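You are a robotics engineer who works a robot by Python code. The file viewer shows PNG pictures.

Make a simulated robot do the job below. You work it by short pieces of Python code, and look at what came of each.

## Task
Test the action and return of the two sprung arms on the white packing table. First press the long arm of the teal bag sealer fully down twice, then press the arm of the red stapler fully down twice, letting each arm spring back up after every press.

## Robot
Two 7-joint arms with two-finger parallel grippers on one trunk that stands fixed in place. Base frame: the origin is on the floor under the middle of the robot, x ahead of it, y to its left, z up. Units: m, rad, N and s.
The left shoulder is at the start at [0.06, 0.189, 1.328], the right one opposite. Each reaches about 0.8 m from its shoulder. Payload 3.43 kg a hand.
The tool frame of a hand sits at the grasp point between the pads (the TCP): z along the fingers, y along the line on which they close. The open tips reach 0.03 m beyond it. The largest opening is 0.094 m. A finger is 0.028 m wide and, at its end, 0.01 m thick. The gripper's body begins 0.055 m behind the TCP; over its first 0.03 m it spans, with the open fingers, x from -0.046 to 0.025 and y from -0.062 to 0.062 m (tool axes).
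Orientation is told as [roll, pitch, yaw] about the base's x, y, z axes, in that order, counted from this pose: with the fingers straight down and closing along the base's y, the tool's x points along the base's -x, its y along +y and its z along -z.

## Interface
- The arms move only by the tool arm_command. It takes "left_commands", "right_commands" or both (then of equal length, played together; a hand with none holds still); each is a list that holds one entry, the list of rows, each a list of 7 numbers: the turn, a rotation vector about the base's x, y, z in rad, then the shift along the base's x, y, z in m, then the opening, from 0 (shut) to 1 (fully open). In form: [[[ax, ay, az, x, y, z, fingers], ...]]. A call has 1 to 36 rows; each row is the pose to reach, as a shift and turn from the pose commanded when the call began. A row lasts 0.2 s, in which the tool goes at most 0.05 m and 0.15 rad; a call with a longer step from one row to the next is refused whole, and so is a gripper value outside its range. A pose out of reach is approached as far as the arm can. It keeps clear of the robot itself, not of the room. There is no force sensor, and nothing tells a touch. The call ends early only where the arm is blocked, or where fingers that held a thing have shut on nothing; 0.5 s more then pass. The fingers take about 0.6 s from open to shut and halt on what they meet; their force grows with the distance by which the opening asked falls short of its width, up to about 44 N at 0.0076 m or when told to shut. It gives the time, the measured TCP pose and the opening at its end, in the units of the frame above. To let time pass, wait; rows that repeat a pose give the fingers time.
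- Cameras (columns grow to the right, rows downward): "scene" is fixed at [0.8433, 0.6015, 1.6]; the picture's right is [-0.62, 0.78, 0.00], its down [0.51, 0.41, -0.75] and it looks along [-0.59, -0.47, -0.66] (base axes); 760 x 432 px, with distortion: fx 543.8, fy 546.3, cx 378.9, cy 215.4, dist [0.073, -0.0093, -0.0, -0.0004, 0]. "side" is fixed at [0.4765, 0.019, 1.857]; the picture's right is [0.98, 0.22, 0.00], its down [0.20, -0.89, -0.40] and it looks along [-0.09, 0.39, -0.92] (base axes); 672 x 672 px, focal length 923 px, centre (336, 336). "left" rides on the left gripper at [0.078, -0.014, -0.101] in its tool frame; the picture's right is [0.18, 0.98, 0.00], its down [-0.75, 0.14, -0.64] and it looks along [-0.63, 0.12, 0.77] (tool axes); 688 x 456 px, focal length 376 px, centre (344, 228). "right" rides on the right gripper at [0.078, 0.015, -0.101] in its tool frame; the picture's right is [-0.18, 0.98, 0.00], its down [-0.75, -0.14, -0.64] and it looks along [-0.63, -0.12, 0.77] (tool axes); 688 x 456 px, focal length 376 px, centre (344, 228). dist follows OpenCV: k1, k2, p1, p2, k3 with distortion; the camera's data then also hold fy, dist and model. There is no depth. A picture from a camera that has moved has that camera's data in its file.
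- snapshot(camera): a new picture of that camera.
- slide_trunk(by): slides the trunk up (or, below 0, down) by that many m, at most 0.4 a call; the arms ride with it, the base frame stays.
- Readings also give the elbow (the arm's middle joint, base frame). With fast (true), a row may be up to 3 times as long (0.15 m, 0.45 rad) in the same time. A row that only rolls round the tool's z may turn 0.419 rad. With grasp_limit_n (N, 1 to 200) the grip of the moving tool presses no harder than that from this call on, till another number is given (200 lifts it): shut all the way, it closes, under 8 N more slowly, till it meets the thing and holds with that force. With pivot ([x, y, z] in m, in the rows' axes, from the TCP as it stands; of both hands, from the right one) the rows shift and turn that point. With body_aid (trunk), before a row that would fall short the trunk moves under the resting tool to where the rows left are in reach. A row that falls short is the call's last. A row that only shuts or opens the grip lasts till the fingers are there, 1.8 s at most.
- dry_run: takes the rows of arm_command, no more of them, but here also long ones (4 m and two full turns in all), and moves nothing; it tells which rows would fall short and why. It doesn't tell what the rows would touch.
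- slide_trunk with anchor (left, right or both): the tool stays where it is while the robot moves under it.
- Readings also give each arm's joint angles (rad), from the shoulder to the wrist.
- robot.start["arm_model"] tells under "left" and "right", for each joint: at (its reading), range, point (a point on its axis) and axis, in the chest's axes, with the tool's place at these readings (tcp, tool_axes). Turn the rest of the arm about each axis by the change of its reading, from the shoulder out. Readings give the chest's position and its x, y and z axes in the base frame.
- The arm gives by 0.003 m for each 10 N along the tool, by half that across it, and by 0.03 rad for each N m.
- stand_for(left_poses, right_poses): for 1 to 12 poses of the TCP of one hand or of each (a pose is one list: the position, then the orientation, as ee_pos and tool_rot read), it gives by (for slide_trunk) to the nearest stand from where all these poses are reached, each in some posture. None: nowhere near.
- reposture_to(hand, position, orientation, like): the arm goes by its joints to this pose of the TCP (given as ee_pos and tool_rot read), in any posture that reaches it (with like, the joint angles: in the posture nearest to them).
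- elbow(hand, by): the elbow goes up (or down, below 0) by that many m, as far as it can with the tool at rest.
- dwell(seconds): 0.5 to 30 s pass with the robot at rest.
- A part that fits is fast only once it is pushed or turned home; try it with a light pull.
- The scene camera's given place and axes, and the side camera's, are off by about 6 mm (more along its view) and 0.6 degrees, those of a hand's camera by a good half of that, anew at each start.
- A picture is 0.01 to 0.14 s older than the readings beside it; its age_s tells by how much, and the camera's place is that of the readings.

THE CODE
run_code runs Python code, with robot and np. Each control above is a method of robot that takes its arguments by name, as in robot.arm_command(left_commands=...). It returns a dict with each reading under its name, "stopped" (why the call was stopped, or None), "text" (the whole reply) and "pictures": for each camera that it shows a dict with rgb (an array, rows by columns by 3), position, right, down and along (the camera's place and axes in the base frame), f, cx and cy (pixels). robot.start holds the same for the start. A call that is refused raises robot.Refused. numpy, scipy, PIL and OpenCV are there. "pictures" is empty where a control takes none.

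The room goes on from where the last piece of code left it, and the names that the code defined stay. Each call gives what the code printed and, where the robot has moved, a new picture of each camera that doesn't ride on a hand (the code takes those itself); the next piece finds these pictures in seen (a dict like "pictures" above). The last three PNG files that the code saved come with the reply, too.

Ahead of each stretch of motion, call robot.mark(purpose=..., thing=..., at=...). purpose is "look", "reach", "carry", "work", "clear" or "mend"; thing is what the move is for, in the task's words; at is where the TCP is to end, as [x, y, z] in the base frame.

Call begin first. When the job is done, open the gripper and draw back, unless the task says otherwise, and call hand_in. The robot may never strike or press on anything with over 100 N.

Request:
begin()

```text
The code runs in /workdir/runs/start0.
t: 0.0
left_ee_pos: [0.2836, 0.3022, 1.2717]
left_tool_rot: [0.001, 0.0, 0.0]
left_finger_gap: 0.0942
left_joint angles: [0.468, -0.035, 0.061, 2.33, 0.0, 0.785, -0.468]
left_elbow: [0.0899, 0.2046, 1.643]
right_ee_pos: [0.3493, 0.0163, 1.2639]
right_tool_rot: [0.001, -0.001, 0.0]
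right_finger_gap: 0.0942
right_joint angles: [-0.616, 0.19, 0.209, 1.864, 0.0, 0.88, 0.616]
right_elbow: [0.1622, -0.1175, 1.6165]
trunk travel left (down, up): [-0.9, 0.09]
chest position: [0.0011, 0.0011, 1.3274]
chest axes: [[1.0, 0.0, -0.0007], [0.0, 1.0, -0.0008], [0.0007, 0.0008, 1.0]]
at 0 s; pictures: scene, side
```

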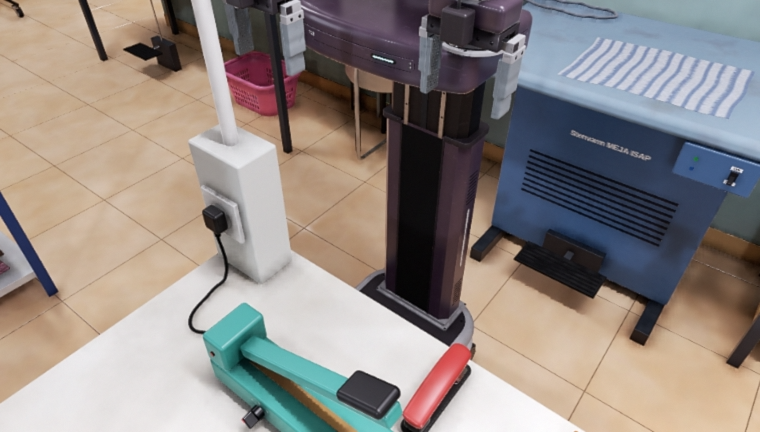

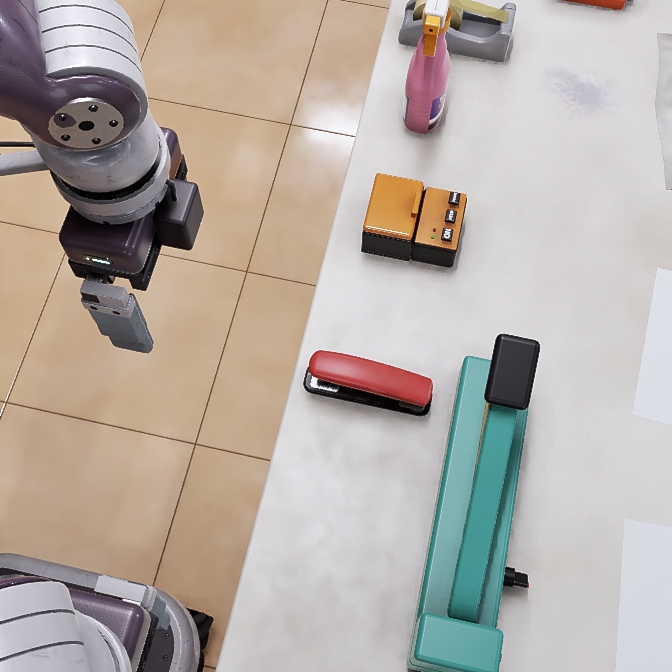

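```python
from PIL import Image
import cv2
print(robot.start.keys())
P={}
for c in ['scene','side','left','right']:
    r=robot.snapshot(camera=c)
    P[c]=r['pictures'][c]
    print(c,{k:v for k,v in P[c].items() if k!='rgb'})
print(robot.start['arm_model'])
Image.fromarray(P['left']['rgb']).save('l.png');Image.fromarray(P['right']['rgb']).save('r.png')
def crop(p,box,s,name):
    im=Image.fromarray(p['rgb']).crop(box); im=im.resize((im.width*s,im.height*s),Image.BICUBIC); im.save(name)
crop(P['scene'],(180,280,500,432),4,'sc.png')
```

```text
dict_keys(['stopped', 'text', 't', 'left_ee_pos', 'left_tool_rot', 'left_finger_gap', 'left_joint angles', 'left_elbow', 'right_ee_pos', 'right_tool_rot', 'right_finger_gap', 'right_joint angles', 'right_elbow', 'trunk travel left (down, up)', 'chest position', 'chest axes', 'pictures', 'arm_model'])
scene {'position': array([0.8433, 0.6015, 1.6   ]), 'right': array([-0.622,  0.783,  0.   ]), 'down': array([ 0.5149,  0.4091, -0.7533]), 'along': array([-0.5899, -0.4686, -0.6576]), 'f': 543.8, 'cx': 378.9, 'cy': 215.4, 'fy': 546.3, 'dist': array([ 0.073 , -0.0093, -0.    , -0.0004,  0.    ]), 'model': 'radial', 'age_s': 0.106}
side {'position': array([0.4765, 0.019 , 1.857 ]), 'right': array([0.9758, 0.2187, 0.    ]), 'down': array([ 0.2004, -0.8937, -0.4014]), 'along': array([-0.0878,  0.3916, -0.9159]), 'f': 923.2, 'cx': 336.0, 'cy': 336.0, 'age_s': 0.112}
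left {'position': array([0.2054, 0.2877, 1.3737]), 'right': array([-1.824e-01,  9.832e-01, -9.000e-04]), 'down': array([0.7544, 0.1406, 0.6413]), 'along': array([ 0.6307,  0.1163, -0.7673]), 'f': 376.4, 'cx': 344.0, 'cy': 228.0, 'age_s': 0.115}
right {'position': array([0.2726, 0.0317, 1.3665]), 'right': array([ 0.1831,  0.9831, -0.0012]), 'down': array([ 0.7549, -0.1399,  0.6407]), 'along': array([ 0.6297, -0.1183, -0.7678]), 'f': 376.4, 'cx': 344.0, 'cy': 228.0, 'age_s': 0.105}
{'left': {'at': [0.46792, -0.03508, 0.06144, 2.32914, -0.00017, 0.7861, -0.46792], 'range': [[-2.25147, 2.25147], [-0.31416, 2.70526], [-0.45379, 1.65806], [0.03491, 2.56563], [-2.86234, 2.86234], [-2.00713, 0.95993], [-3.00197, 3.00197]], 'point': [[0.0591, 0.1879, -0.0994], [0.059, 0.1878, 0.0006], [0.054, 0.1852, 0.1592], [0.0885, 0.2026, 0.3171], [0.1651, 0.2413, 0.2805], [0.2813, 0.3001, 0.1507], [0.2814, 0.3002, 0.0807]], 'axis': [[-0.0007, -0.0008, 1.0], [-0.4511, 0.8925, 0.0004], [-0.4511, 0.8925, 0.0004], [-0.4511, 0.8925, 0.0004], [-0.632, -0.3198, 0.7059], [-0.451, 0.8925, 0.0004], [-0.0007, -0.0008, 1.0]], 'slides': [False, False, False, False, False, False, False], 'tcp': [0.2815, 0.3003, -0.0543], 'tool_axes': [[-1.0, 0.0, -0.0007], [0.0, 1.0, 0.0008], [0.0007, 0.0008, -1.0]]}, 'right': {'at': [-0.61645, 0.18937, 0.20892, 1.86436, -0.00017, 0.87877, 0.61628], 'range': [[-2.25147, 2.25147], [-0.31416, 2.70526], [-0.45379, 1.65806], [0.03491, 2.56563], [-2.86234, 2.86234], [-2.00713, 0.95993], [-3.00197, 3.00197]], 'point': [[0.0591, -0.1898, -0.0997], [0.059, -0.1898, 0.0003], [0.0833, -0.1727, 0.1563], [0.1596, -0.1187, 0.2892], [0.232, -0.0674, 0.2608], [0.3477, 0.0146, 0.1436], [0.3477, 0.0147, 0.0736]], 'axis': [[0.0007, 0.0008, -1.0], [-0.5781, 0.816, 0.0002], [-0.5781, 0.816,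 0.0002], [-0.5781, 0.816, 0.0002], [0.6288, 0.4456, -0.6372], [-0.5781, 0.8159, 0.0001], [0.0008, 0.0007, -1.0]], 'slides': [False, False, False, False, False, False, False], 'tcp': [0.3478, 0.0148, -0.0614], 'tool_axes': [[-1.0, -0.0001, -0.0008], [-0.0001, 1.0, 0.0007], [0.0008, 0.0007, -1.0]]}}
at 0 s; pictures: l.png, r.png, sc.png
```

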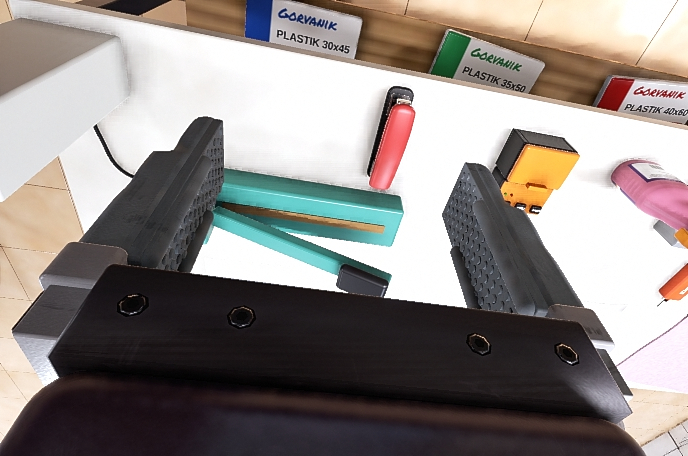

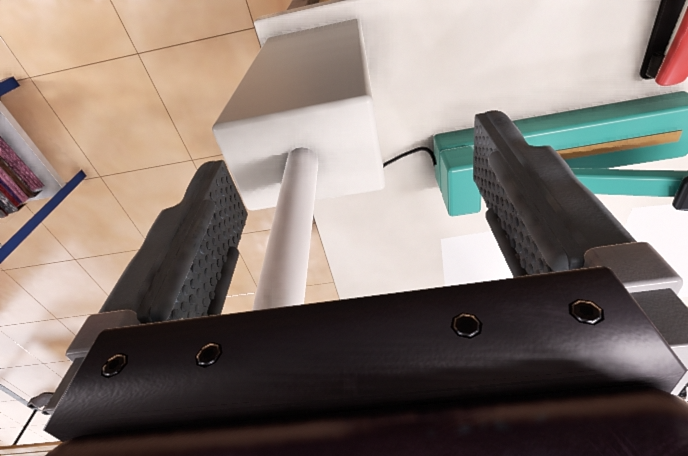

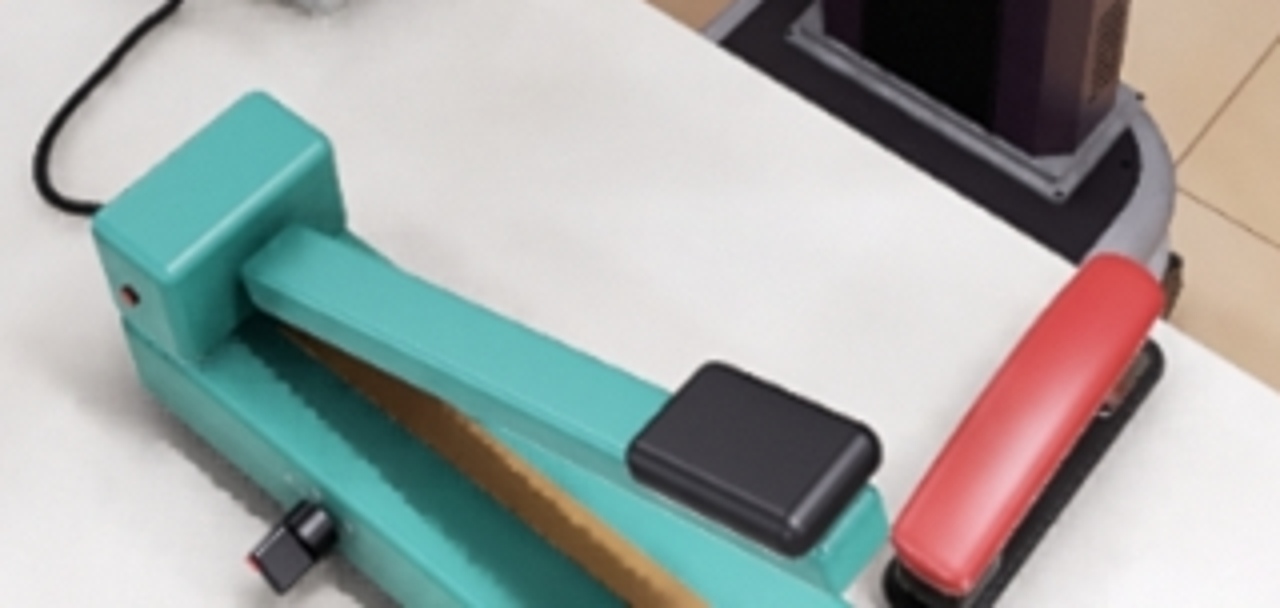

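```python
crop(P['side'],(280,310,560,450),5,'a.png')
crop(P['left'],(200,70,440,310),5,'b.png')
crop(P['side'],(390,420,560,672),4,'c.png')
```

```text
at 0 s; pictures: a.png, b.png, c.png
```

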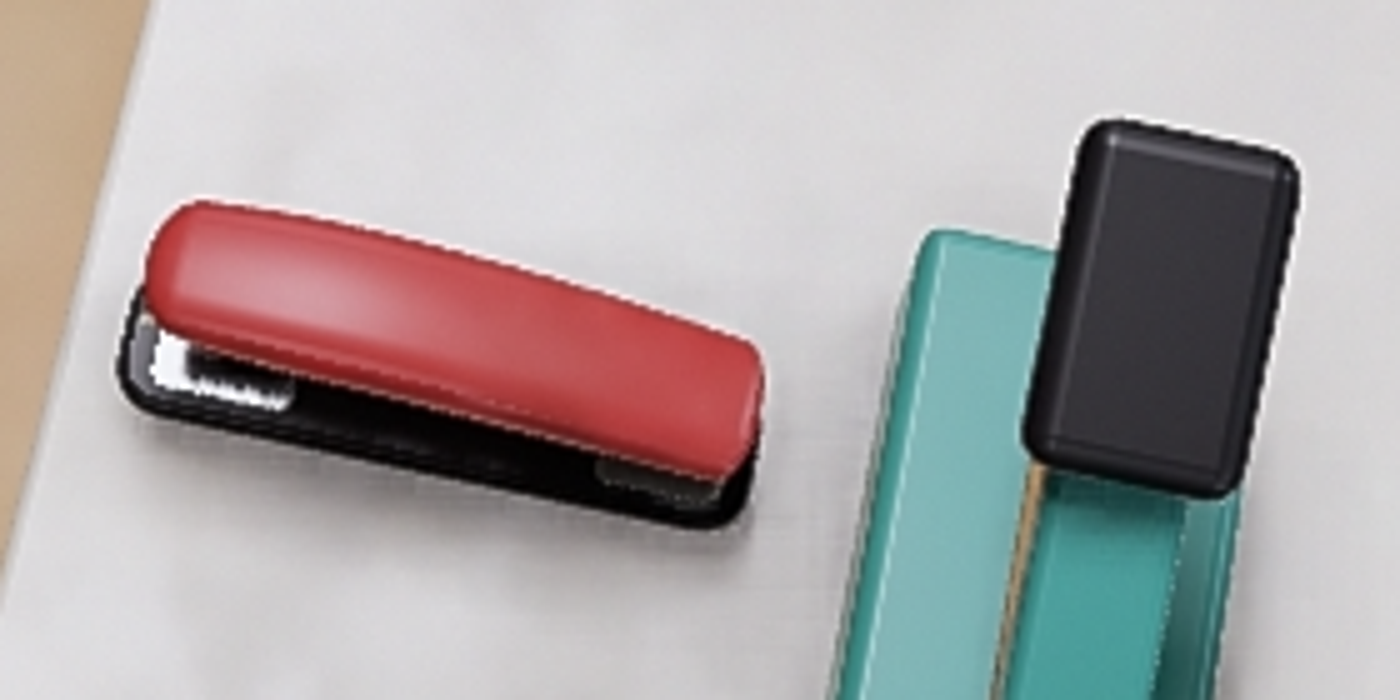

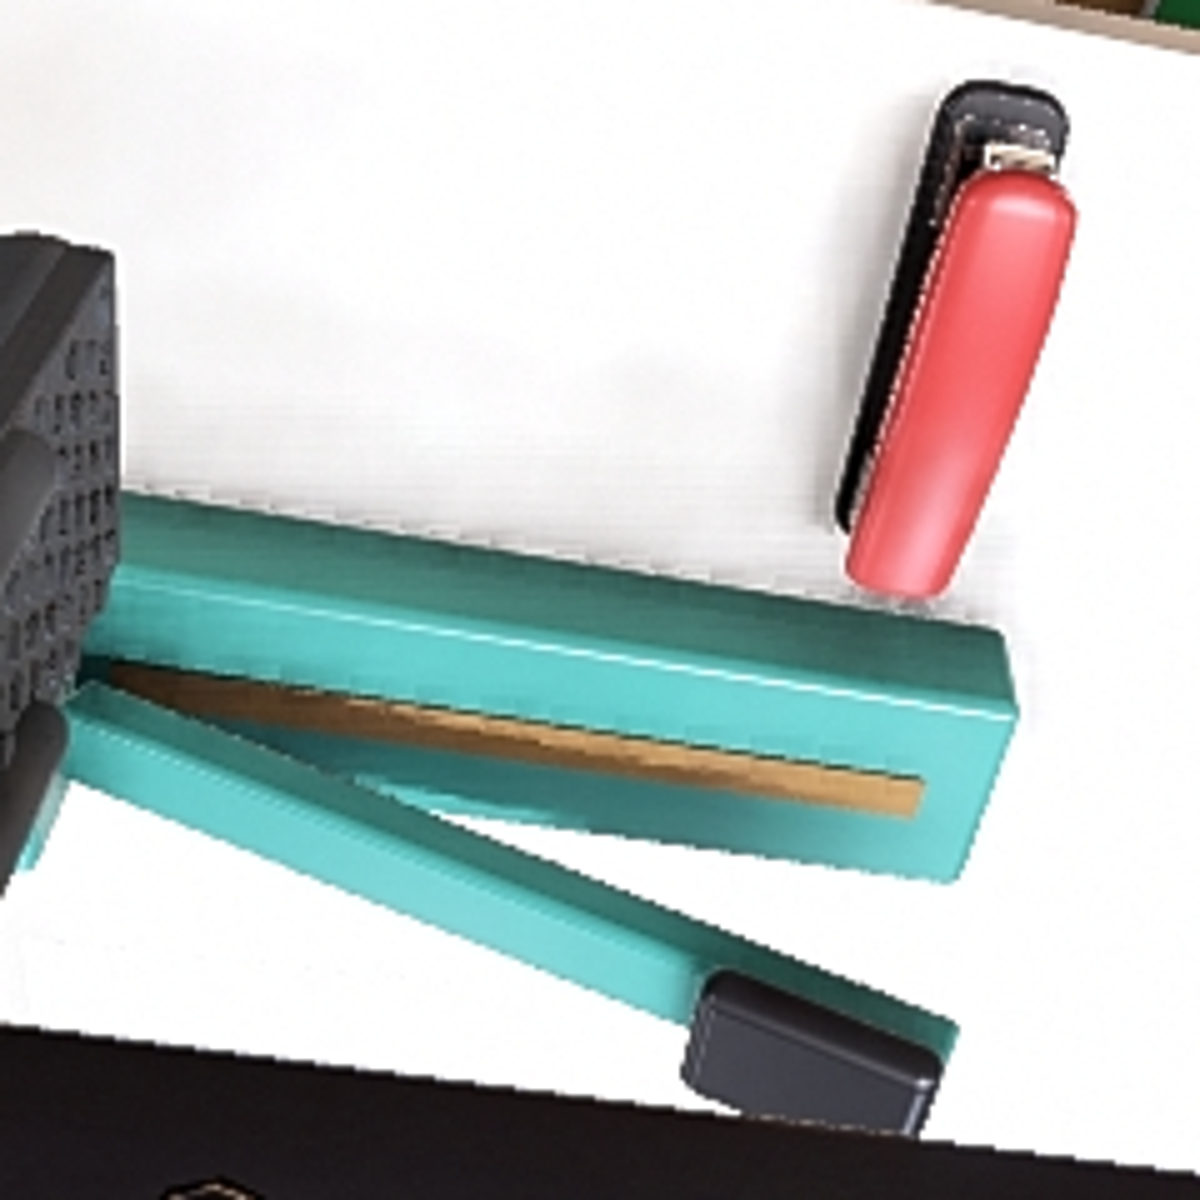

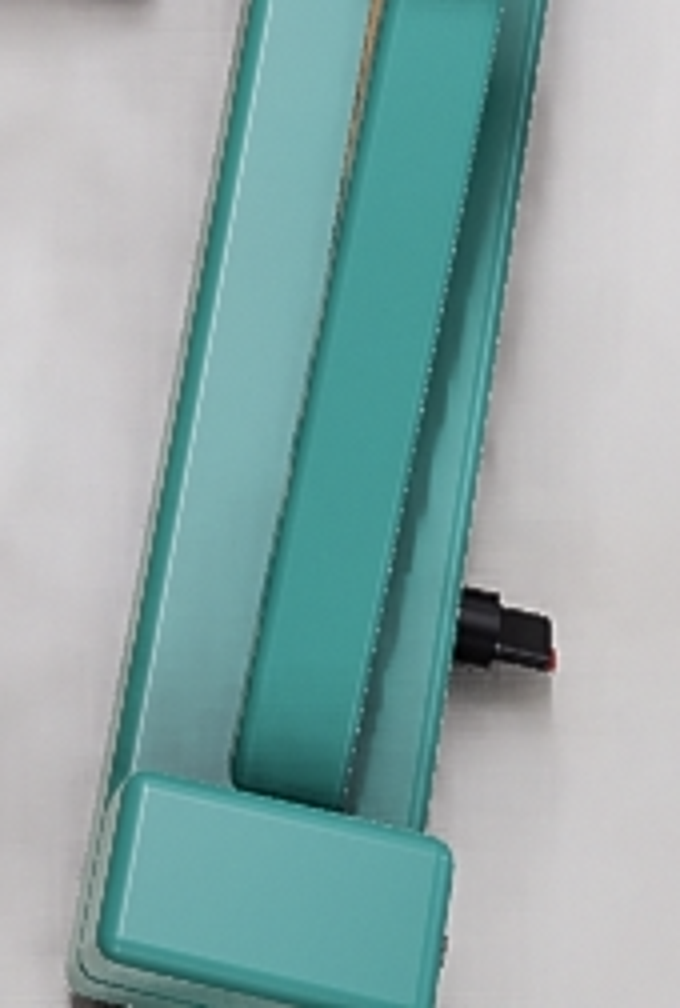

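```python
def ray(p,u,v):
    fy=p.get('fy',p['f'])
    if 'dist' in p:
        K=np.array([[p['f'],0,p['cx']],[0,fy,p['cy']],[0,0,1]])
        x,y=cv2.undistortPoints(np.array([[[u,v]]],float),K,np.array(p['dist'],float))[0,0]
    else: x,y=(u-p['cx'])/p['f'],(v-p['cy'])/fy
    d=p['along']+x*p['right']+y*p['down']
    return np.array(p['position']),d/np.linalg.norm(d)
def proj(p,X):
    d=np.array(X)-p['position']; z=d@p['along']; x=d@p['right']/z; y=d@p['down']/z
    if 'dist' in p:
        k1,k2,p1,p2,k3=p['dist']; r2=x*x+y*y; s=1+k1*r2+k2*r2*r2
        x,y=x*s+2*p1*x*y+p2*(r2+2*x*x), y*s+p1*(r2+2*y*y)+2*p2*x*y
    return np.array([p['cx']+p['f']*x,p['cy']+p.get('fy',p['f'])*y])
def tri(obs,name=''):
    A=np.zeros((3,3));b=np.zeros(3)
    for p,uv in obs:
        o,d=ray(p,*uv);M=np.eye(3)-np.outer(d,d);A+=M;b+=M@o
    X=np.linalg.solve(A,b)
    print(name,X.round(4),[tuple((proj(p,X)-uv).round(1)) for p,uv in obs])
    return X
def onz(p,uv,z):
    o,d=ray(p,*uv);return o+d*(z-o[2])/d[2]
np.set_printoptions(suppress=True,legacy='1.25')
A=lambda u,v:(P['side'],np.array([280+u/5-.5,310+v/5-.5]))
B=lambda u,v:(P['left'],np.array([200+u/5-.5,70+v/5-.5]))
C=lambda u,v:(P['side'],np.array([390+u/4-.5,420+v/4-.5]))
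S=lambda u,v:(P['scene'],np.array([180+u/4-.5,280+v/4-.5]))
tri([A(1112,138),S(866,428),B(930,1078)],'pad x- y+')
tri([A(1285,172),S(793,522)],'pad x+ y+')
tri([A(1048,442),S(715,367),B(715,988)],'pad x- y-')
tri([A(1226,478),S(637,450),B(692,1075)],'pad x+ y-')
tri([A(938,236),S(872,490),B(1012,712)],'base top x- y+')
tri([C(143,790),S(320,140)],'block x- y+')
tri([C(440,850),S(170,268)],'block x+ y+')
tri([C(118,950),S(255,96)],'block x- y-')
tri([C(553,660),S(254,565)],'knob red')
tri([C(445,945),S(130,296)],'led/pin')
tri([A(160,258),S(1140,268),B(1025,190)],'stapler nose')
tri([A(752,410),S(925,565),B(895,592)],'stapler back')
```

```text
pad x- y+ [0.559  0.4043 1.0429] [(5.2, -2.2), (2.5, -1.9), (-2.8, -2.6)]
pad x+ y+ [0.5914 0.4034 1.034 ] [(2.1, 2.3), (2.5, -1.0)]
pad x- y- [0.5595 0.348  1.0201] [(5.9, -1.1), (2.7, -1.9), (-2.2, -2.4)]
pad x+ y- [0.5944 0.348  1.0202] [(6.4, -0.8), (3.2, -2.2), (-2.0, -2.4)]
base top x- y+ [0.5254 0.409  0.9525] [(-5.4, 2.3), (18.0, 5.6), (-15.1, 7.9)]
block x- y+ [0.5408 0.1392 0.9472] [(4.7, 4.7), (4.0, -1.2)]
block x+ y+ [0.6119 0.141  0.9478] [(5.3, 4.8), (4.6, -1.3)]
block x- y- [0.5415 0.1028 0.946 ] [(4.6, 4.6), (3.8, -1.1)]
knob red [0.6454 0.2058 0.8668] [(4.9, 4.3), (4.6, -1.6)]
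led/pin [0.6201 0.1228 0.9244] [(5.6, 5.0), (4.8, -1.4)]
stapler nose [0.3724 0.3942 0.9064] [(7.0, -2.2), (0.3, -2.0), (-1.5, -4.9)]
stapler back [0.5089 0.3948 0.8879] [(7.9, -2.1), (1.3, -3.0), (-1.6, -4.0)]
at 0 s; pictures: none, as the robot has not moved
```

```python
crop(P['side'],(60,250,180,370),8,'a.png')
crop(P['scene'],(210,0,550,140),4,'b.png')
crop(P['right'],(420,0,688,230),5,'c.png')
for h in ['left','right']:
    p=np.array(robot.start[h+'_ee_pos'])
    for s in (-1,1):
        X=p+[0,s*.052,-.03]
        print(h,s,proj(P['side'],X),proj(P['scene'],X),proj(P[h],X))
```

```text
left -1 [146.59585531 338.339988  ] [433.51474875  93.72419854] [212.69806408 148.39241288]
left 1 [186.93527012 217.64953413] [502.84042474 119.11878263] [465.80220645 189.23370937]
right -1 [111.83283896 786.53761825] [252.16342824  56.49971222] [220.0473144  186.02992002]
right 1 [161.94753892 613.28349015] [301.76262432  77.1420204 ] [473.57597064 144.92072944]
at 0 s; pictures: a.png, b.png, c.png
```

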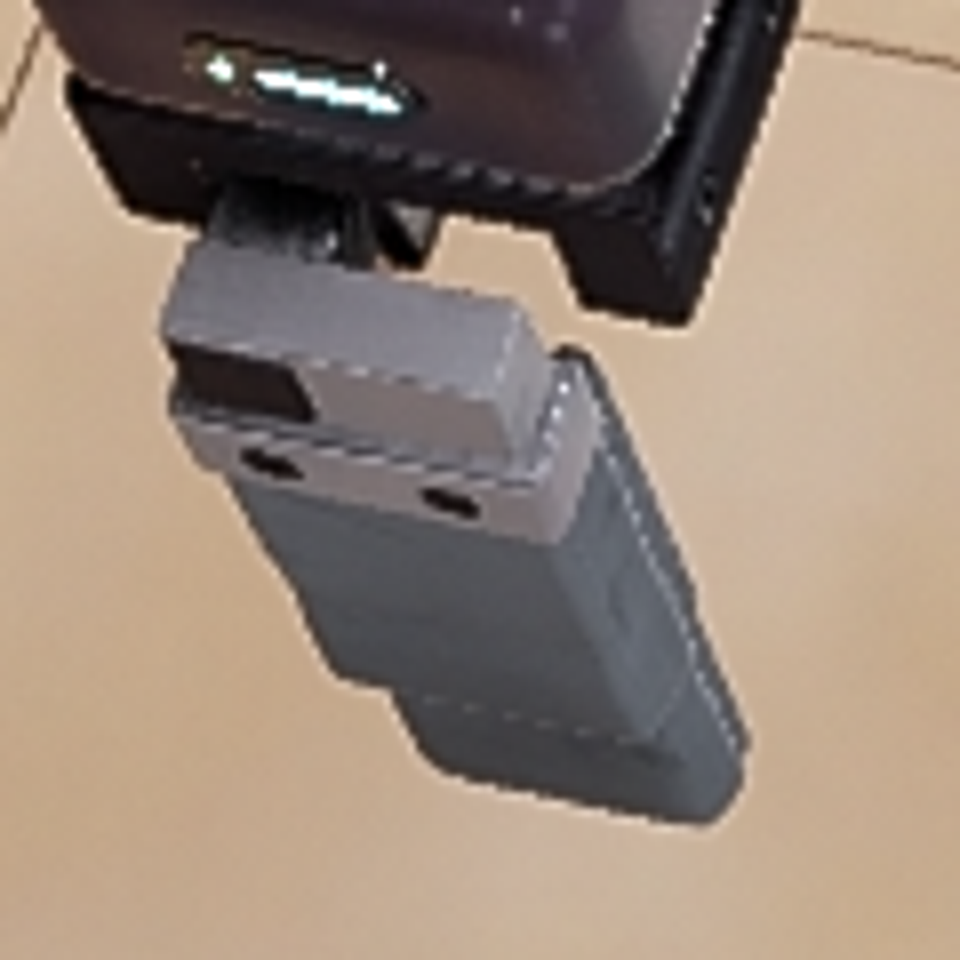

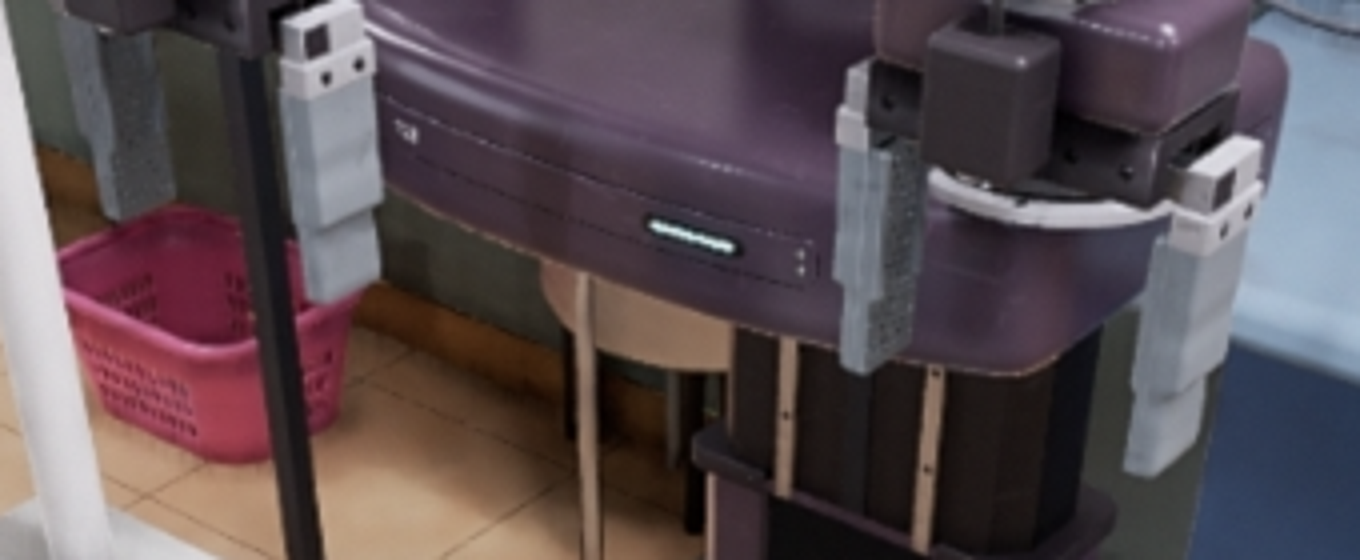

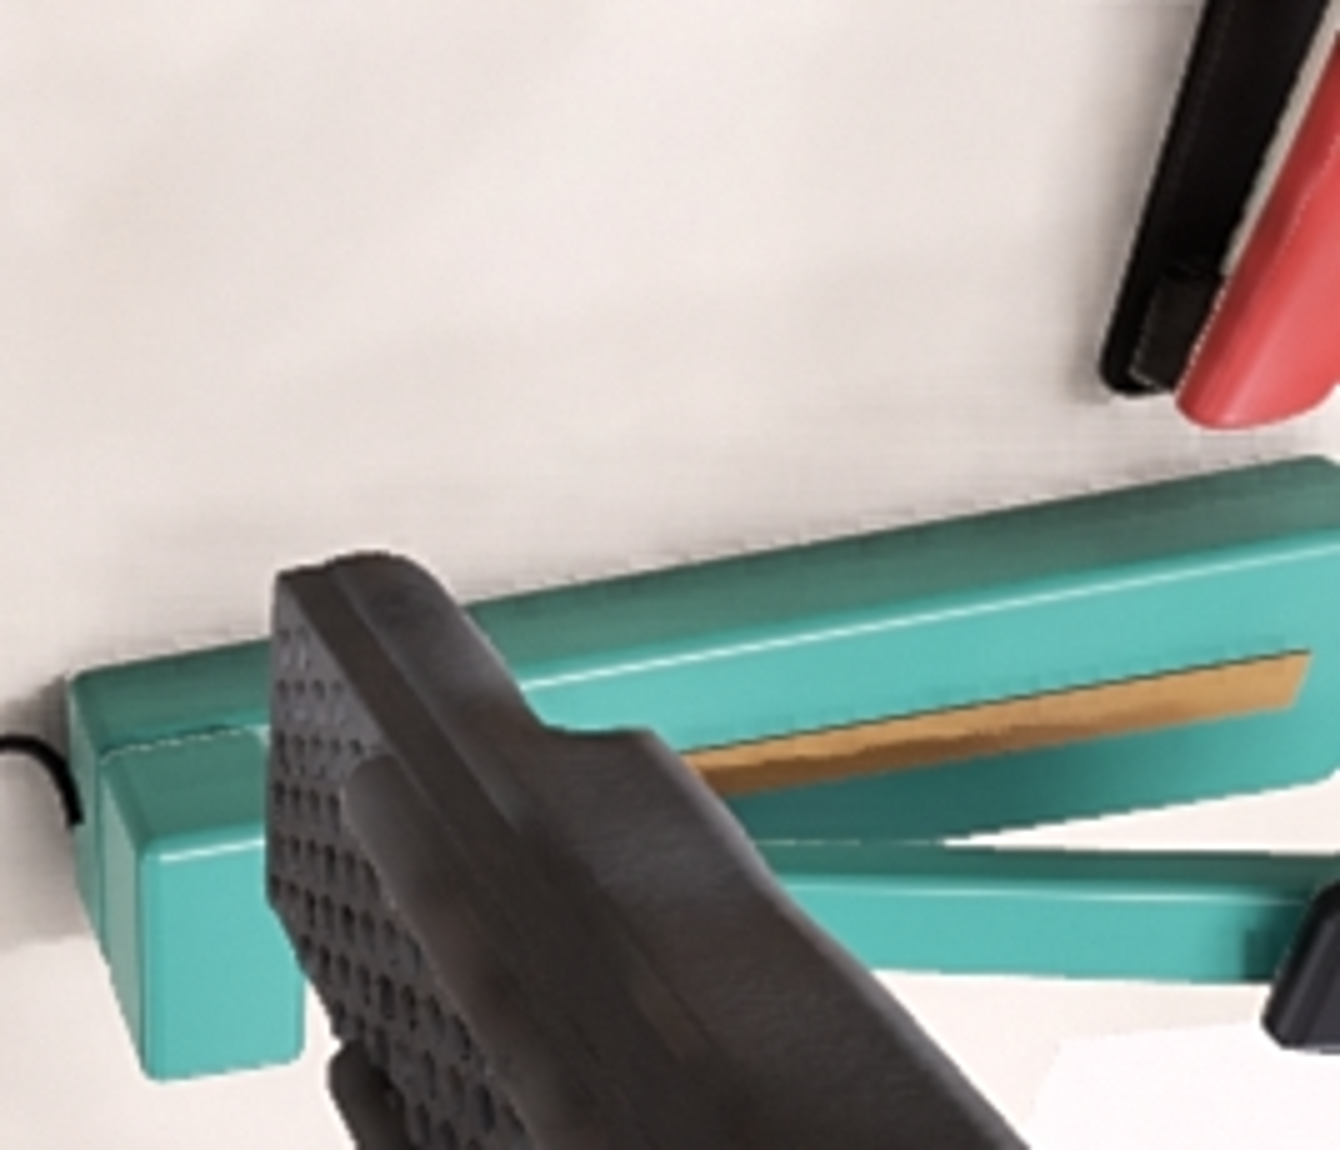

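```python
from scipy.optimize import least_squares
from scipy.spatial.transform import Rotation as Rot
for c in P: P[c]['name']=c
Rr=lambda u,v:(P['right'],np.array([420+u/5-.5,0+v/5-.5]))
F=lambda u,v:(P['scene'],np.array([210+u/4-.5,0+v/4-.5]))
G=lambda u,v:(P['side'],np.array([60+u/8-.5,250+v/8-.5]))
pts={
'pad-+':[A(1112,138),S(866,428),B(930,1078)],
'pad++':[A(1280,172),S(793,522)],
'pad--':[A(1052,438),S(715,367),B(715,988)],
'pad+-':[A(1220,472),S(637,450),B(692,1075)],
'blk-+':[C(143,790),S(320,140)],
'blk++':[C(440,850),S(170,268),Rr(297,1055)],
'blk--':[C(118,950),S(255,96),Rr(155,857)],
'blk+-':[S(100,218),Rr(155,1076)],
'knob':[C(553,660),S(254,565)],
'led':[C(445,945),S(130,296)],
'strip-+':[B(922,778),Rr(1311,651)],
'strip++':[B(917,817),Rr(1293,706)],
'base-+':[A(945,240),B(1010,714)],
'nose':[A(160,258),S(1140,268),B(1025,190)],
'back':[A(752,410),S(925,565),B(895,592)],
}
pl=np.array(robot.start['left_ee_pos']);pr=np.array(robot.start['right_ee_pos'])
known=[(pl+[0,-.056,-.03],G(575,803)),
(pl+[0.013,-.052,-.03],F(858,370)),(pl+[0.013,.052,-.03],F(1137,472)),
(pr+[0.013,-.052,-.03],F(113,215)),(pr+[0.013,.052,-.03],F(316,298))]
cams=['scene','side','left','right']
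def corr(p,cp):
    q=dict(p);i=cams.index(p['name']);w=cp[6*i:6*i+3];t=cp[6*i+3:6*i+6]
    M=np.array([p['right'],p['down'],p['along']]).T
    M2=M@Rot.from_rotvec(w).as_matrix()
    q['right'],q['down'],q['along']=M2.T;q['position']=p['position']+M@t
    return q
sig=np.concatenate([[.007]*3+[.004,.004,.007]]*2+[[.004]*3+[.0025]*3]*2)
def BA():
    names=list(pts)
    import io,contextlib
    with contextlib.redirect_stdout(io.StringIO()):
        X0=np.concatenate([tri(pts[n]) for n in names])
    def res(x):
        cp=x[:24];r=list(cp/sig)
        for i,n in enumerate(names):
            for p,uv in pts[n]: r+=list((proj(corr(p,cp),x[24+3*i:27+3*i])-uv)/0.8)
        for X,(p,uv) in known: r+=list((proj(corr(p,cp),X)-uv)/1.2)
        return np.array(r)
    s=least_squares(res,np.concatenate([np.zeros(24),X0]),loss='soft_l1',f_scale=2,x_scale=.005)
    cp=s.x[:24];print((cp/sig).reshape(4,6).round(1))
    out={}
    for i,n in enumerate(names):
        X=s.x[24+3*i:27+3*i];out[n]=X
        print(n,X.round(4),[tuple((proj(corr(p,cp),X)-uv).round(1)) for p,uv in pts[n]])
    print([tuple((proj(corr(p,cp),X)-uv).round(1)) for X,(p,uv) in known])
    return cp,out
cp,W=BA()
print(robot.stand_for(left_poses=[[.58,.37,1.12,0,0,0],[.58,.39,.96,0,0,0],[.39,.39,.89,0,0,0],[.39,.39,1.0,0,0,0]])['text'])
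rows=[[0,0,0,*(np.array(t)-pl),0] for t in ([.58,.37,1.12],[.58,.39,.96],[.58,.37,1.10],[.39,.39,1.0],[.39,.39,.89])]
print(robot.dry_run(left_commands=[rows])['text'])
```

```text
[[-0.1  0.7  0.2  0.8  1.2  1.7]
 [ 0.8  1.6 -0.7  0.2 -0.3  0.7]
 [ 0.3  0.6 -0.2  0.6  0.4 -1.1]
 [-0.4 -0.3  0.9 -0.5  0.5  0.1]]
pad-+ [0.5625 0.4103 1.0453] [(-0.8, -0.5), (0.1, 0.7), (-1.2, 0.6)]
pad++ [0.5958 0.4106 1.0444] [(-0.0, -0.0), (-0.1, 0.0)]
pad-- [0.5629 0.3551 1.023 ] [(-0.9, 0.4), (-0.2, 0.4), (0.4, 1.1)]
pad+- [0.5963 0.355  1.0234] [(0.2, 0.9), (0.6, -0.2), (0.6, 0.3)]
blk-+ [0.5451 0.1518 0.9544] [(0.2, 0.2), (0.4, -0.1)]
blk++ [0.615  0.1536 0.9563] [(0.1, 0.0), (0.1, -0.1), (-0.1, -0.1)]
blk-- [0.5458 0.116  0.9533] [(0.1, -0.4), (-0.1, -0.1), (-0.5, -0.1)]
blk+- [0.6161 0.1161 0.9546] [(-0.4, -0.1), (0.2, -0.3)]
knob [0.6483 0.2177 0.8803] [(0.1, 0.1), (0.2, -0.0)]
led [0.6229 0.1358 0.9334] [(0.1, 0.1), (0.3, -0.0)]
strip-+ [0.5692 0.423  0.9083] [(-0.0, -0.3), (0.1, 0.2)]
strip++ [0.5869 0.4261 0.9063] [(-0.0, -0.4), (0.1, 0.3)]
base-+ [0.546  0.4467 0.8994] [(-0.0, 0.0), (0.0, 0.0)]
nose [0.3763 0.4007 0.9068] [(0.2, -0.4), (-0.7, -0.1), (0.2, -0.4)]
back [0.5118 0.4011 0.8904] [(0.6, -0.3), (-0.3, -0.3), (-0.0, -0.8)]
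[(0.1, -0.2), (-0.6, -0.6), (0.5, -0.1), (0.3, 0.2), (0.0, 0.5)]
by: None
left hand would fall short: row 1, 3 (row 1: joint 6 at its end (1 is at the shoulder); short by 0.013 m and 0.0 rad; another posture of the arm reaches the last pose; with body_aid the robot looks for a place from which the rows are in reach)
at 0 s; pictures: scene, side
```

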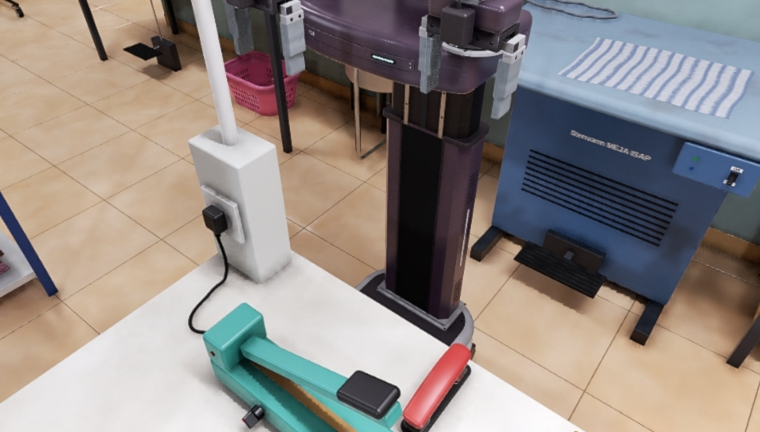

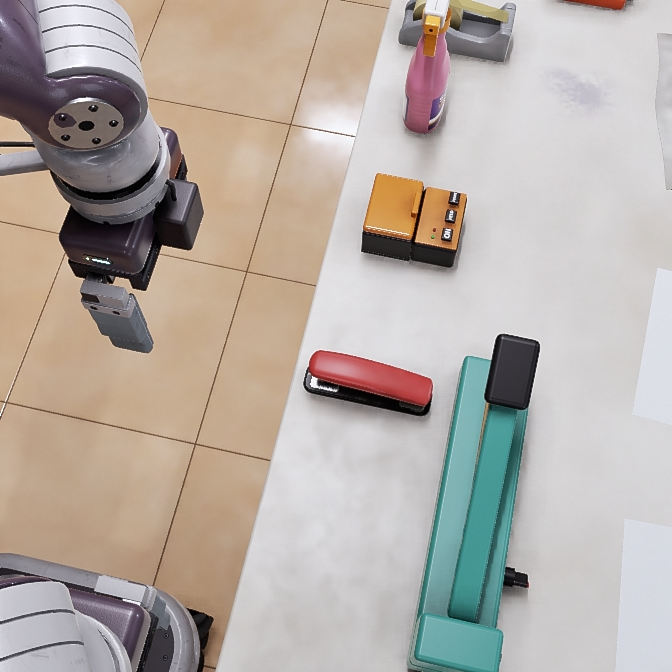

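```python
def onx(o,x):
    p,uv=o;q,d=ray(corr(p,cp),*uv);return q+d*(x-q[0])/d[0]
def ony(o,y):
    p,uv=o;q,d=ray(corr(p,cp),*uv);return q+d*(y-q[1])/d[1]
def onzz(o,z):
    p,uv=o;return onz(corr(p,cp),uv,z)
def T(obs,n=''): return tri([(corr(p,cp),uv) for p,uv in obs],n)
T([S(292,229),C(243,775)],'arm top root x-');T([S(247,268),C(345,800)],'arm top root x+')
for n,o in [('arm bottom end',B(958,1025)),('arm bottom mid',B(430,817)),('arm bottom root',B(105,683)),('arm top mid',B(430,860)),('arm top',B(690,975))]:
    print(n,onx(o,.5635).round(4))
for n,o in [('arm bottom root',S(248,298)),('arm bottom mid',S(440,398)),('arm top mid',S(440,362)),('arm top',S(625,455))]:
    print(n,onx(o,.5955).round(4))
print('base bottom',onx(B(1000,632),.54),onx(B(300,520),.54),onx(Rr(1200,475),.54),onx(S(140,385),.62))
for z in (.84,.85,.86):
    print(z,onzz(B(1005,83),z),onzz(A(120,350),z),onzz(S(1160,345),z))
pad=np.mean([W[k] for k in W if k.startswith('pad')],0);print(pad)
hinge=np.array([pad[0],.135,.922]);a0=.37
def arcpose(a,pitch=0):
    # pose of the TCP for the arm at angle a
    R=Rot.from_rotvec([a-a0,0,0]);tip=hinge+R.apply(pad-hinge)
    Rt=Rot.from_rotvec([a,0,0])*Rot.from_rotvec([0,pitch,0])
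    return tip+Rt.apply([0,0,.03]),Rt
for pitch in (0,-.08,-.15):
    rows=[]
    for a in (.5,.37,.25,.12,0,-.04):
        p,R=arcpose(a,pitch);rows.append([*R.as_rotvec(),*(p-pl),0])
        if pitch==0: print(a,p.round(4))
    print(pitch,robot.dry_run(left_commands=[rows])['text'])
```

```text
arm top root x- [0.5701 0.1622 0.9376] [(0.9, -0.3), (1.0, 1.0)]
arm top root x+ [0.5931 0.1626 0.9394] [(-0.4, 0.1), (-0.4, -0.3)]
arm bottom end [0.5635 0.4221 1.0225]
arm bottom mid [0.5635 0.2716 0.9675]
arm bottom root [0.5635 0.1709 0.9282]
arm top mid [0.5635 0.2737 0.9855]
arm top [0.5635 0.3477 1.0169]
arm bottom root [0.5955 0.1633 0.9252]
arm bottom mid [0.5955 0.2646 0.9605]
arm top mid [0.5955 0.268  0.9839]
arm top [0.5955 0.3482 1.0124]
base bottom [0.54       0.44602213 0.86255307] [0.54       0.21563873 0.86133595] [0.54       0.41724841 0.85728505] [0.62       0.11376381 0.85388258]
0.84 [0.3725399  0.40202242 0.84      ] [0.36523363 0.40188447 0.84      ] [0.35647148 0.40700955 0.84      ]
0.85 [0.3693989  0.39991443 0.85      ] [0.36633243 0.39813766 0.85      ] [0.36288963 0.40959252 0.85      ]
0.86 [0.3662579  0.39780644 0.86      ] [0.36743123 0.39439085 0.86      ] [0.36930778 0.41217549 0.86      ]
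[0.57935298 0.3827525  1.03400099]
0.5 [0.5794 0.3518 1.0915]
0.37 [0.5794 0.3719 1.062 ]
0.25 [0.5794 0.387  1.0326]
0.12 [0.5794 0.3992 0.999 ]
0 [0.5794 0.4065 0.9668]
-0.04 [0.5794 0.4081 0.9559]
0 left hand would fall short: row 6 (row 6: joint 6 at its end (1 is at the shoulder); short by 0.008 m and 0.035 rad; no clear posture reaches the last pose from here; it does with the tool turned by [0.192, -0.192, 0.0] rad about the base axes; with body_aid the robot looks for a place from which the rows are in reach)
-0.08 every row is in reach
-0.15 every row is in reach
at 0 s; pictures: scene, side
```

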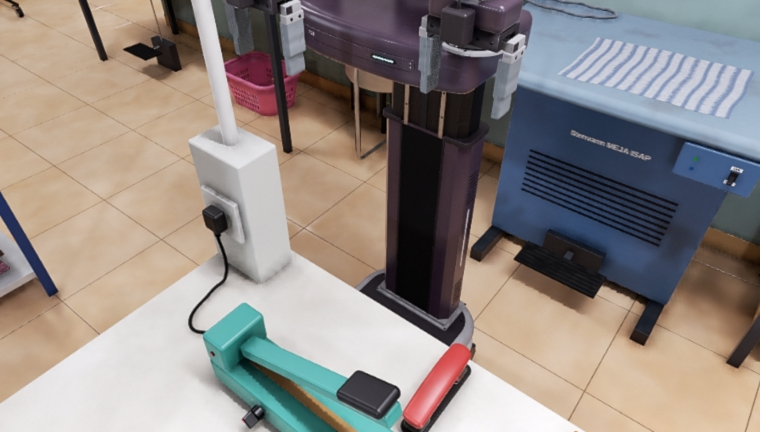

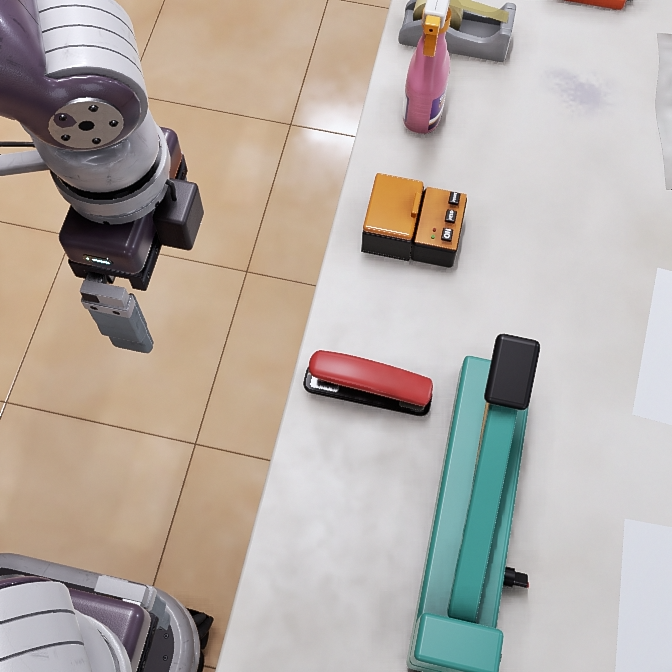

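```python
cmd={'p':pl.copy(),'R':Rot.identity(),'g':1.0}
def mkrows(poses):
    return [[*map(float,(R*cmd['R'].inv()).as_rotvec()),*map(float,p-cmd['p']),float(g)] for p,R,g in poses]
def play(poses,**kw):
    r=robot.arm_command(left_commands=[mkrows(poses)],**kw)
    cmd['p'],cmd['R'],cmd['g']=poses[-1]
    print('stopped',r['stopped'],'t',r['t'],'cmd',cmd['p'].round(4),'meas',r['left_ee_pos'],'d',(np.array(r['left_ee_pos'])-cmd['p']).round(4),'rot',r['left_tool_rot'],'gap',r['left_finger_gap'],'q',r['left_joint angles'])
    if r['stopped']: print(r['text'])
    return r
def ease(n): 
    t=np.arange(1,n+1)/n;return t*t*(3-2*t)
RS=Rot.from_euler('xyz',[.13,-.09,0])
def sp(a):
    tip=hinge+Rot.from_rotvec([a-a0,0,0]).apply(pad-hinge)+[.005,0,0]
    return tip+RS.apply([0,0,.03])
print(robot.dry_run(left_commands=[mkrows([(sp(a),RS,0) for a in (.5,.37,.2,0,-.08,.5)])])['text'])
hov=sp(.47)
poses=[]
for s in ease(13):
    p=pl+(hov-pl)*s; p[2]=pl[2]+(hov[2]-pl[2])*s**1.5
    poses.append((p,Rot.from_rotvec(RS.as_rotvec()*min(1,s*1.15)),max(0,1-s*1.4)))
t=robot.dry_run(left_commands=[mkrows(poses)])['text'];print(t)
if 'every row' in t:
    robot.mark(purpose='reach',thing='long arm of the teal bag sealer',at=hov.tolist())
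    r=play(poses)
    L1=robot.snapshot(camera='left')['pictures']['left'];L1['name']='left';Image.fromarray(L1['rgb']).save('l.png')
```

```text
every row is in reach
every row is in reach
stopped None t 3.7 cmd [0.5817 0.3664 1.0878] meas [0.5799, 0.3663, 1.0895] d [-0.0018 -0.0001  0.0017] rot [0.128, -0.09, 0.001] gap 0.0 q [0.291, 1.066, 0.028, 1.196, -0.145, 0.73, -0.183]
at 4 s; pictures: scene, side, l.png
```

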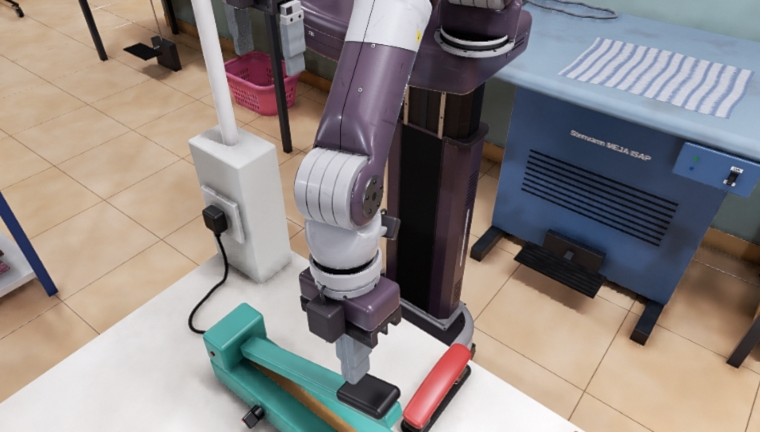

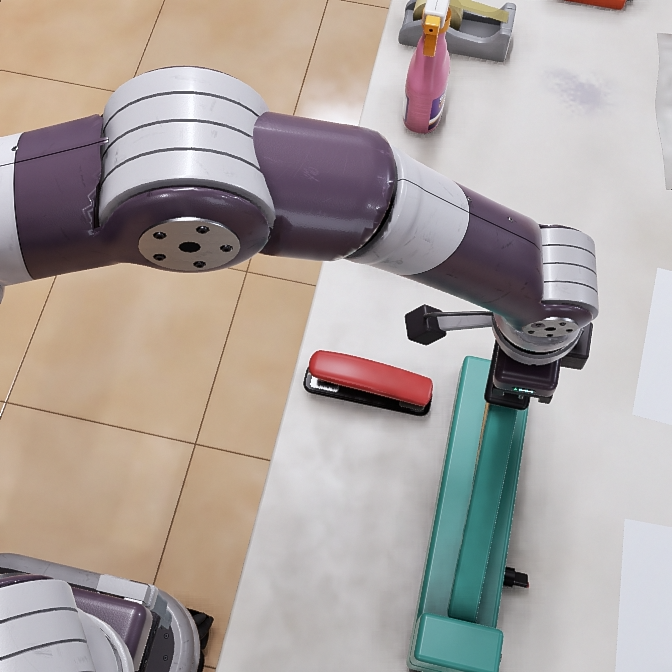

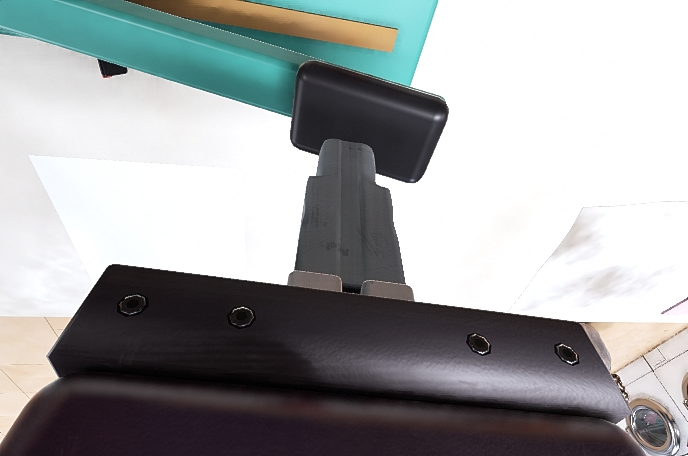

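```python
for k in ['pad-+','pad++','pad--','pad+-','strip-+','strip++','knob']:
    print(k,proj(corr(L1,cp),W[k]).round(1))
crop(L1,(270,0,470,200),5,'a.png')
S1=dict(seen['scene']);S1['name']='scene'
crop(S1,(310,320,490,432),7,'b.png')
pm=np.array(r['left_ee_pos']);Rm=Rot.from_euler('xyz',r['left_tool_rot'])
for d in ([.013,.009,-.03],[.013,-.009,-.03],[-.013,.009,-.03],[-.013,0,-.03]):
    X=pm+Rm.apply(d);print(d,(proj(corr(S1,cp),X)+.5-[310,320])*7,(proj(corr(L1,cp),X)+.5-[270,0])*5)
print(r['text'])
```

```text
pad-+ [437. 115.]
pad++ [411.9 175.7]
pad-- [305.1  73.7]
pad+- [296.6 140.1]
strip-+ [395.3  24.4]
strip++ [391.6  50. ]
knob [107.   74.5]
[0.013, 0.009, -0.03] [318.56609222 451.28850835] [423.00569759 972.97888813]
[0.013, -0.009, -0.03] [231.02339577 397.03261993] [218.27776962 941.35662243]
[-0.013, 0.009, -0.03] [423.94509322 343.66733726] [489.5360528  704.78361926]
[-0.013, 0, -0.03] [380.23543669 317.93554471] [376.95880793 685.36671331]
t: 3.7
left_ee_pos: [0.5799, 0.3663, 1.0895]
left_tool_rot: [0.128, -0.09, 0.001]
left_finger_gap: 0.0
left_joint angles: [0.291, 1.066, 0.028, 1.196, -0.145, 0.73, -0.183]
left_elbow: [0.3482, 0.2753, 1.446]
right_ee_pos: [0.3504, 0.0169, 1.2648]
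right_tool_rot: [-0.001, 0.001, 0.0]
right_finger_gap: 0.0942
right_joint angles: [-0.62, 0.187, 0.208, 1.866, -0.002, 0.881, 0.62]
right_elbow: [0.1602, -0.1191, 1.6144]
left joints allow a turn about the tool's z of: [2.793, -3.142]
trunk travel left (down, up): [-0.9, 0.09]
chest position: [0.0025, -0.0, 1.3289]
chest axes: [[1.0, 0.0, -0.0019], [0.0, 1.0, -0.001], [0.0019, 0.001, 1.0]]
at 4 s; pictures: a.png, b.png
```

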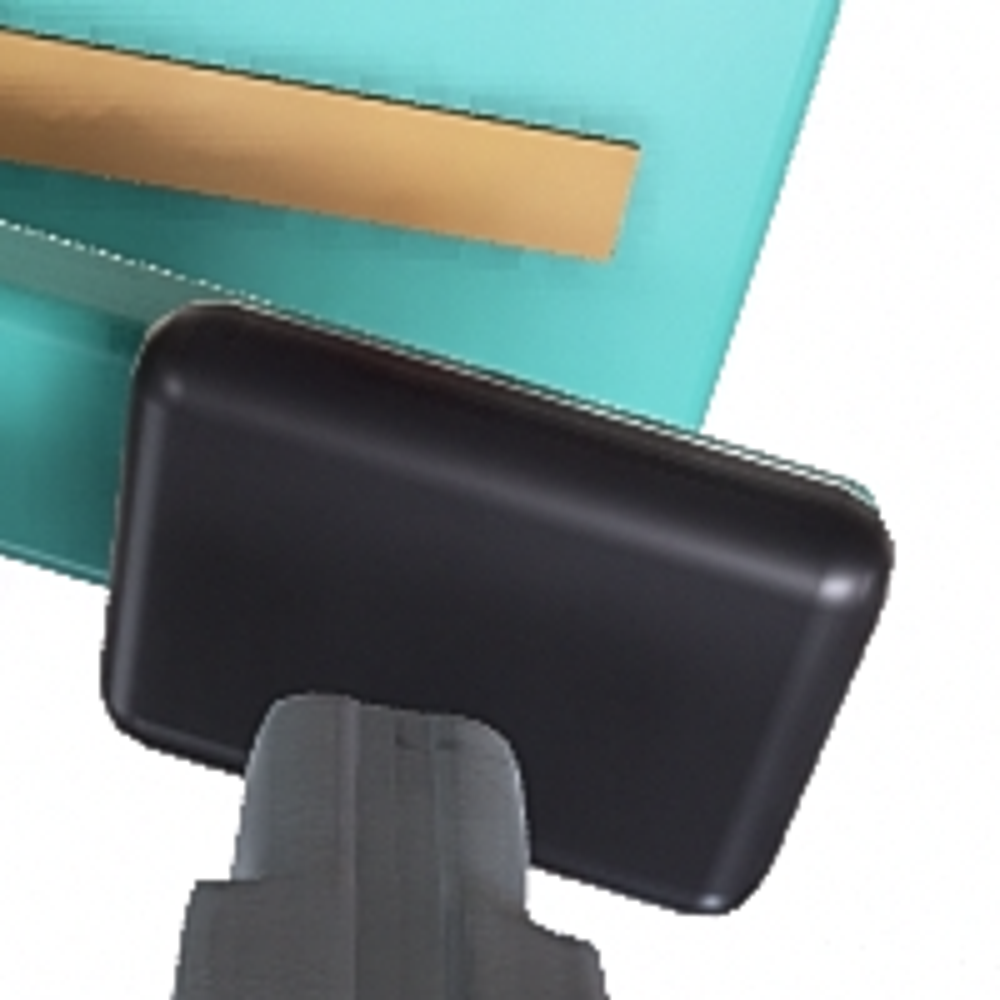

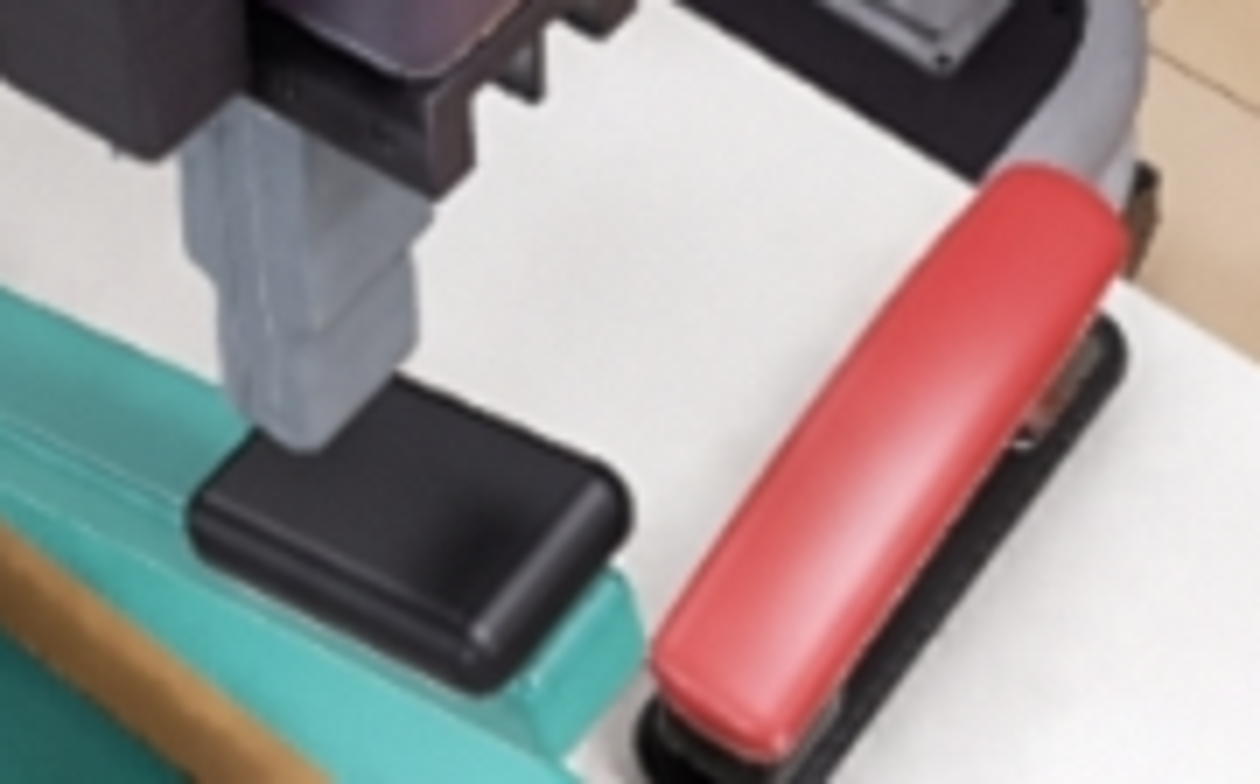

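```python
robot.mark(purpose='work',thing='long arm of the teal bag sealer',at=sp(-.005).tolist())
r=play([(sp(.47+(-.005-.47)*s),RS,0) for s in ease(10)])
L2=robot.snapshot(camera='left')['pictures']['left'];L2['name']='left';Image.fromarray(L2['rgb']).save('l.png')
R2=robot.snapshot(camera='right')['pictures']['right'];crop(R2,(420,0,688,230),4,'c.png')
```

```text
stopped None t 6.0 cmd [0.5817 0.4027 0.9651] meas [0.5813, 0.4017, 0.9793] d [-0.0004 -0.001   0.0142] rot [0.133, -0.091, 0.001] gap 0.0 q [0.354, 1.405, 0.021, 0.913, -0.147, 0.679, -0.239]
at 6 s; pictures: scene, side, l.png, c.png
```

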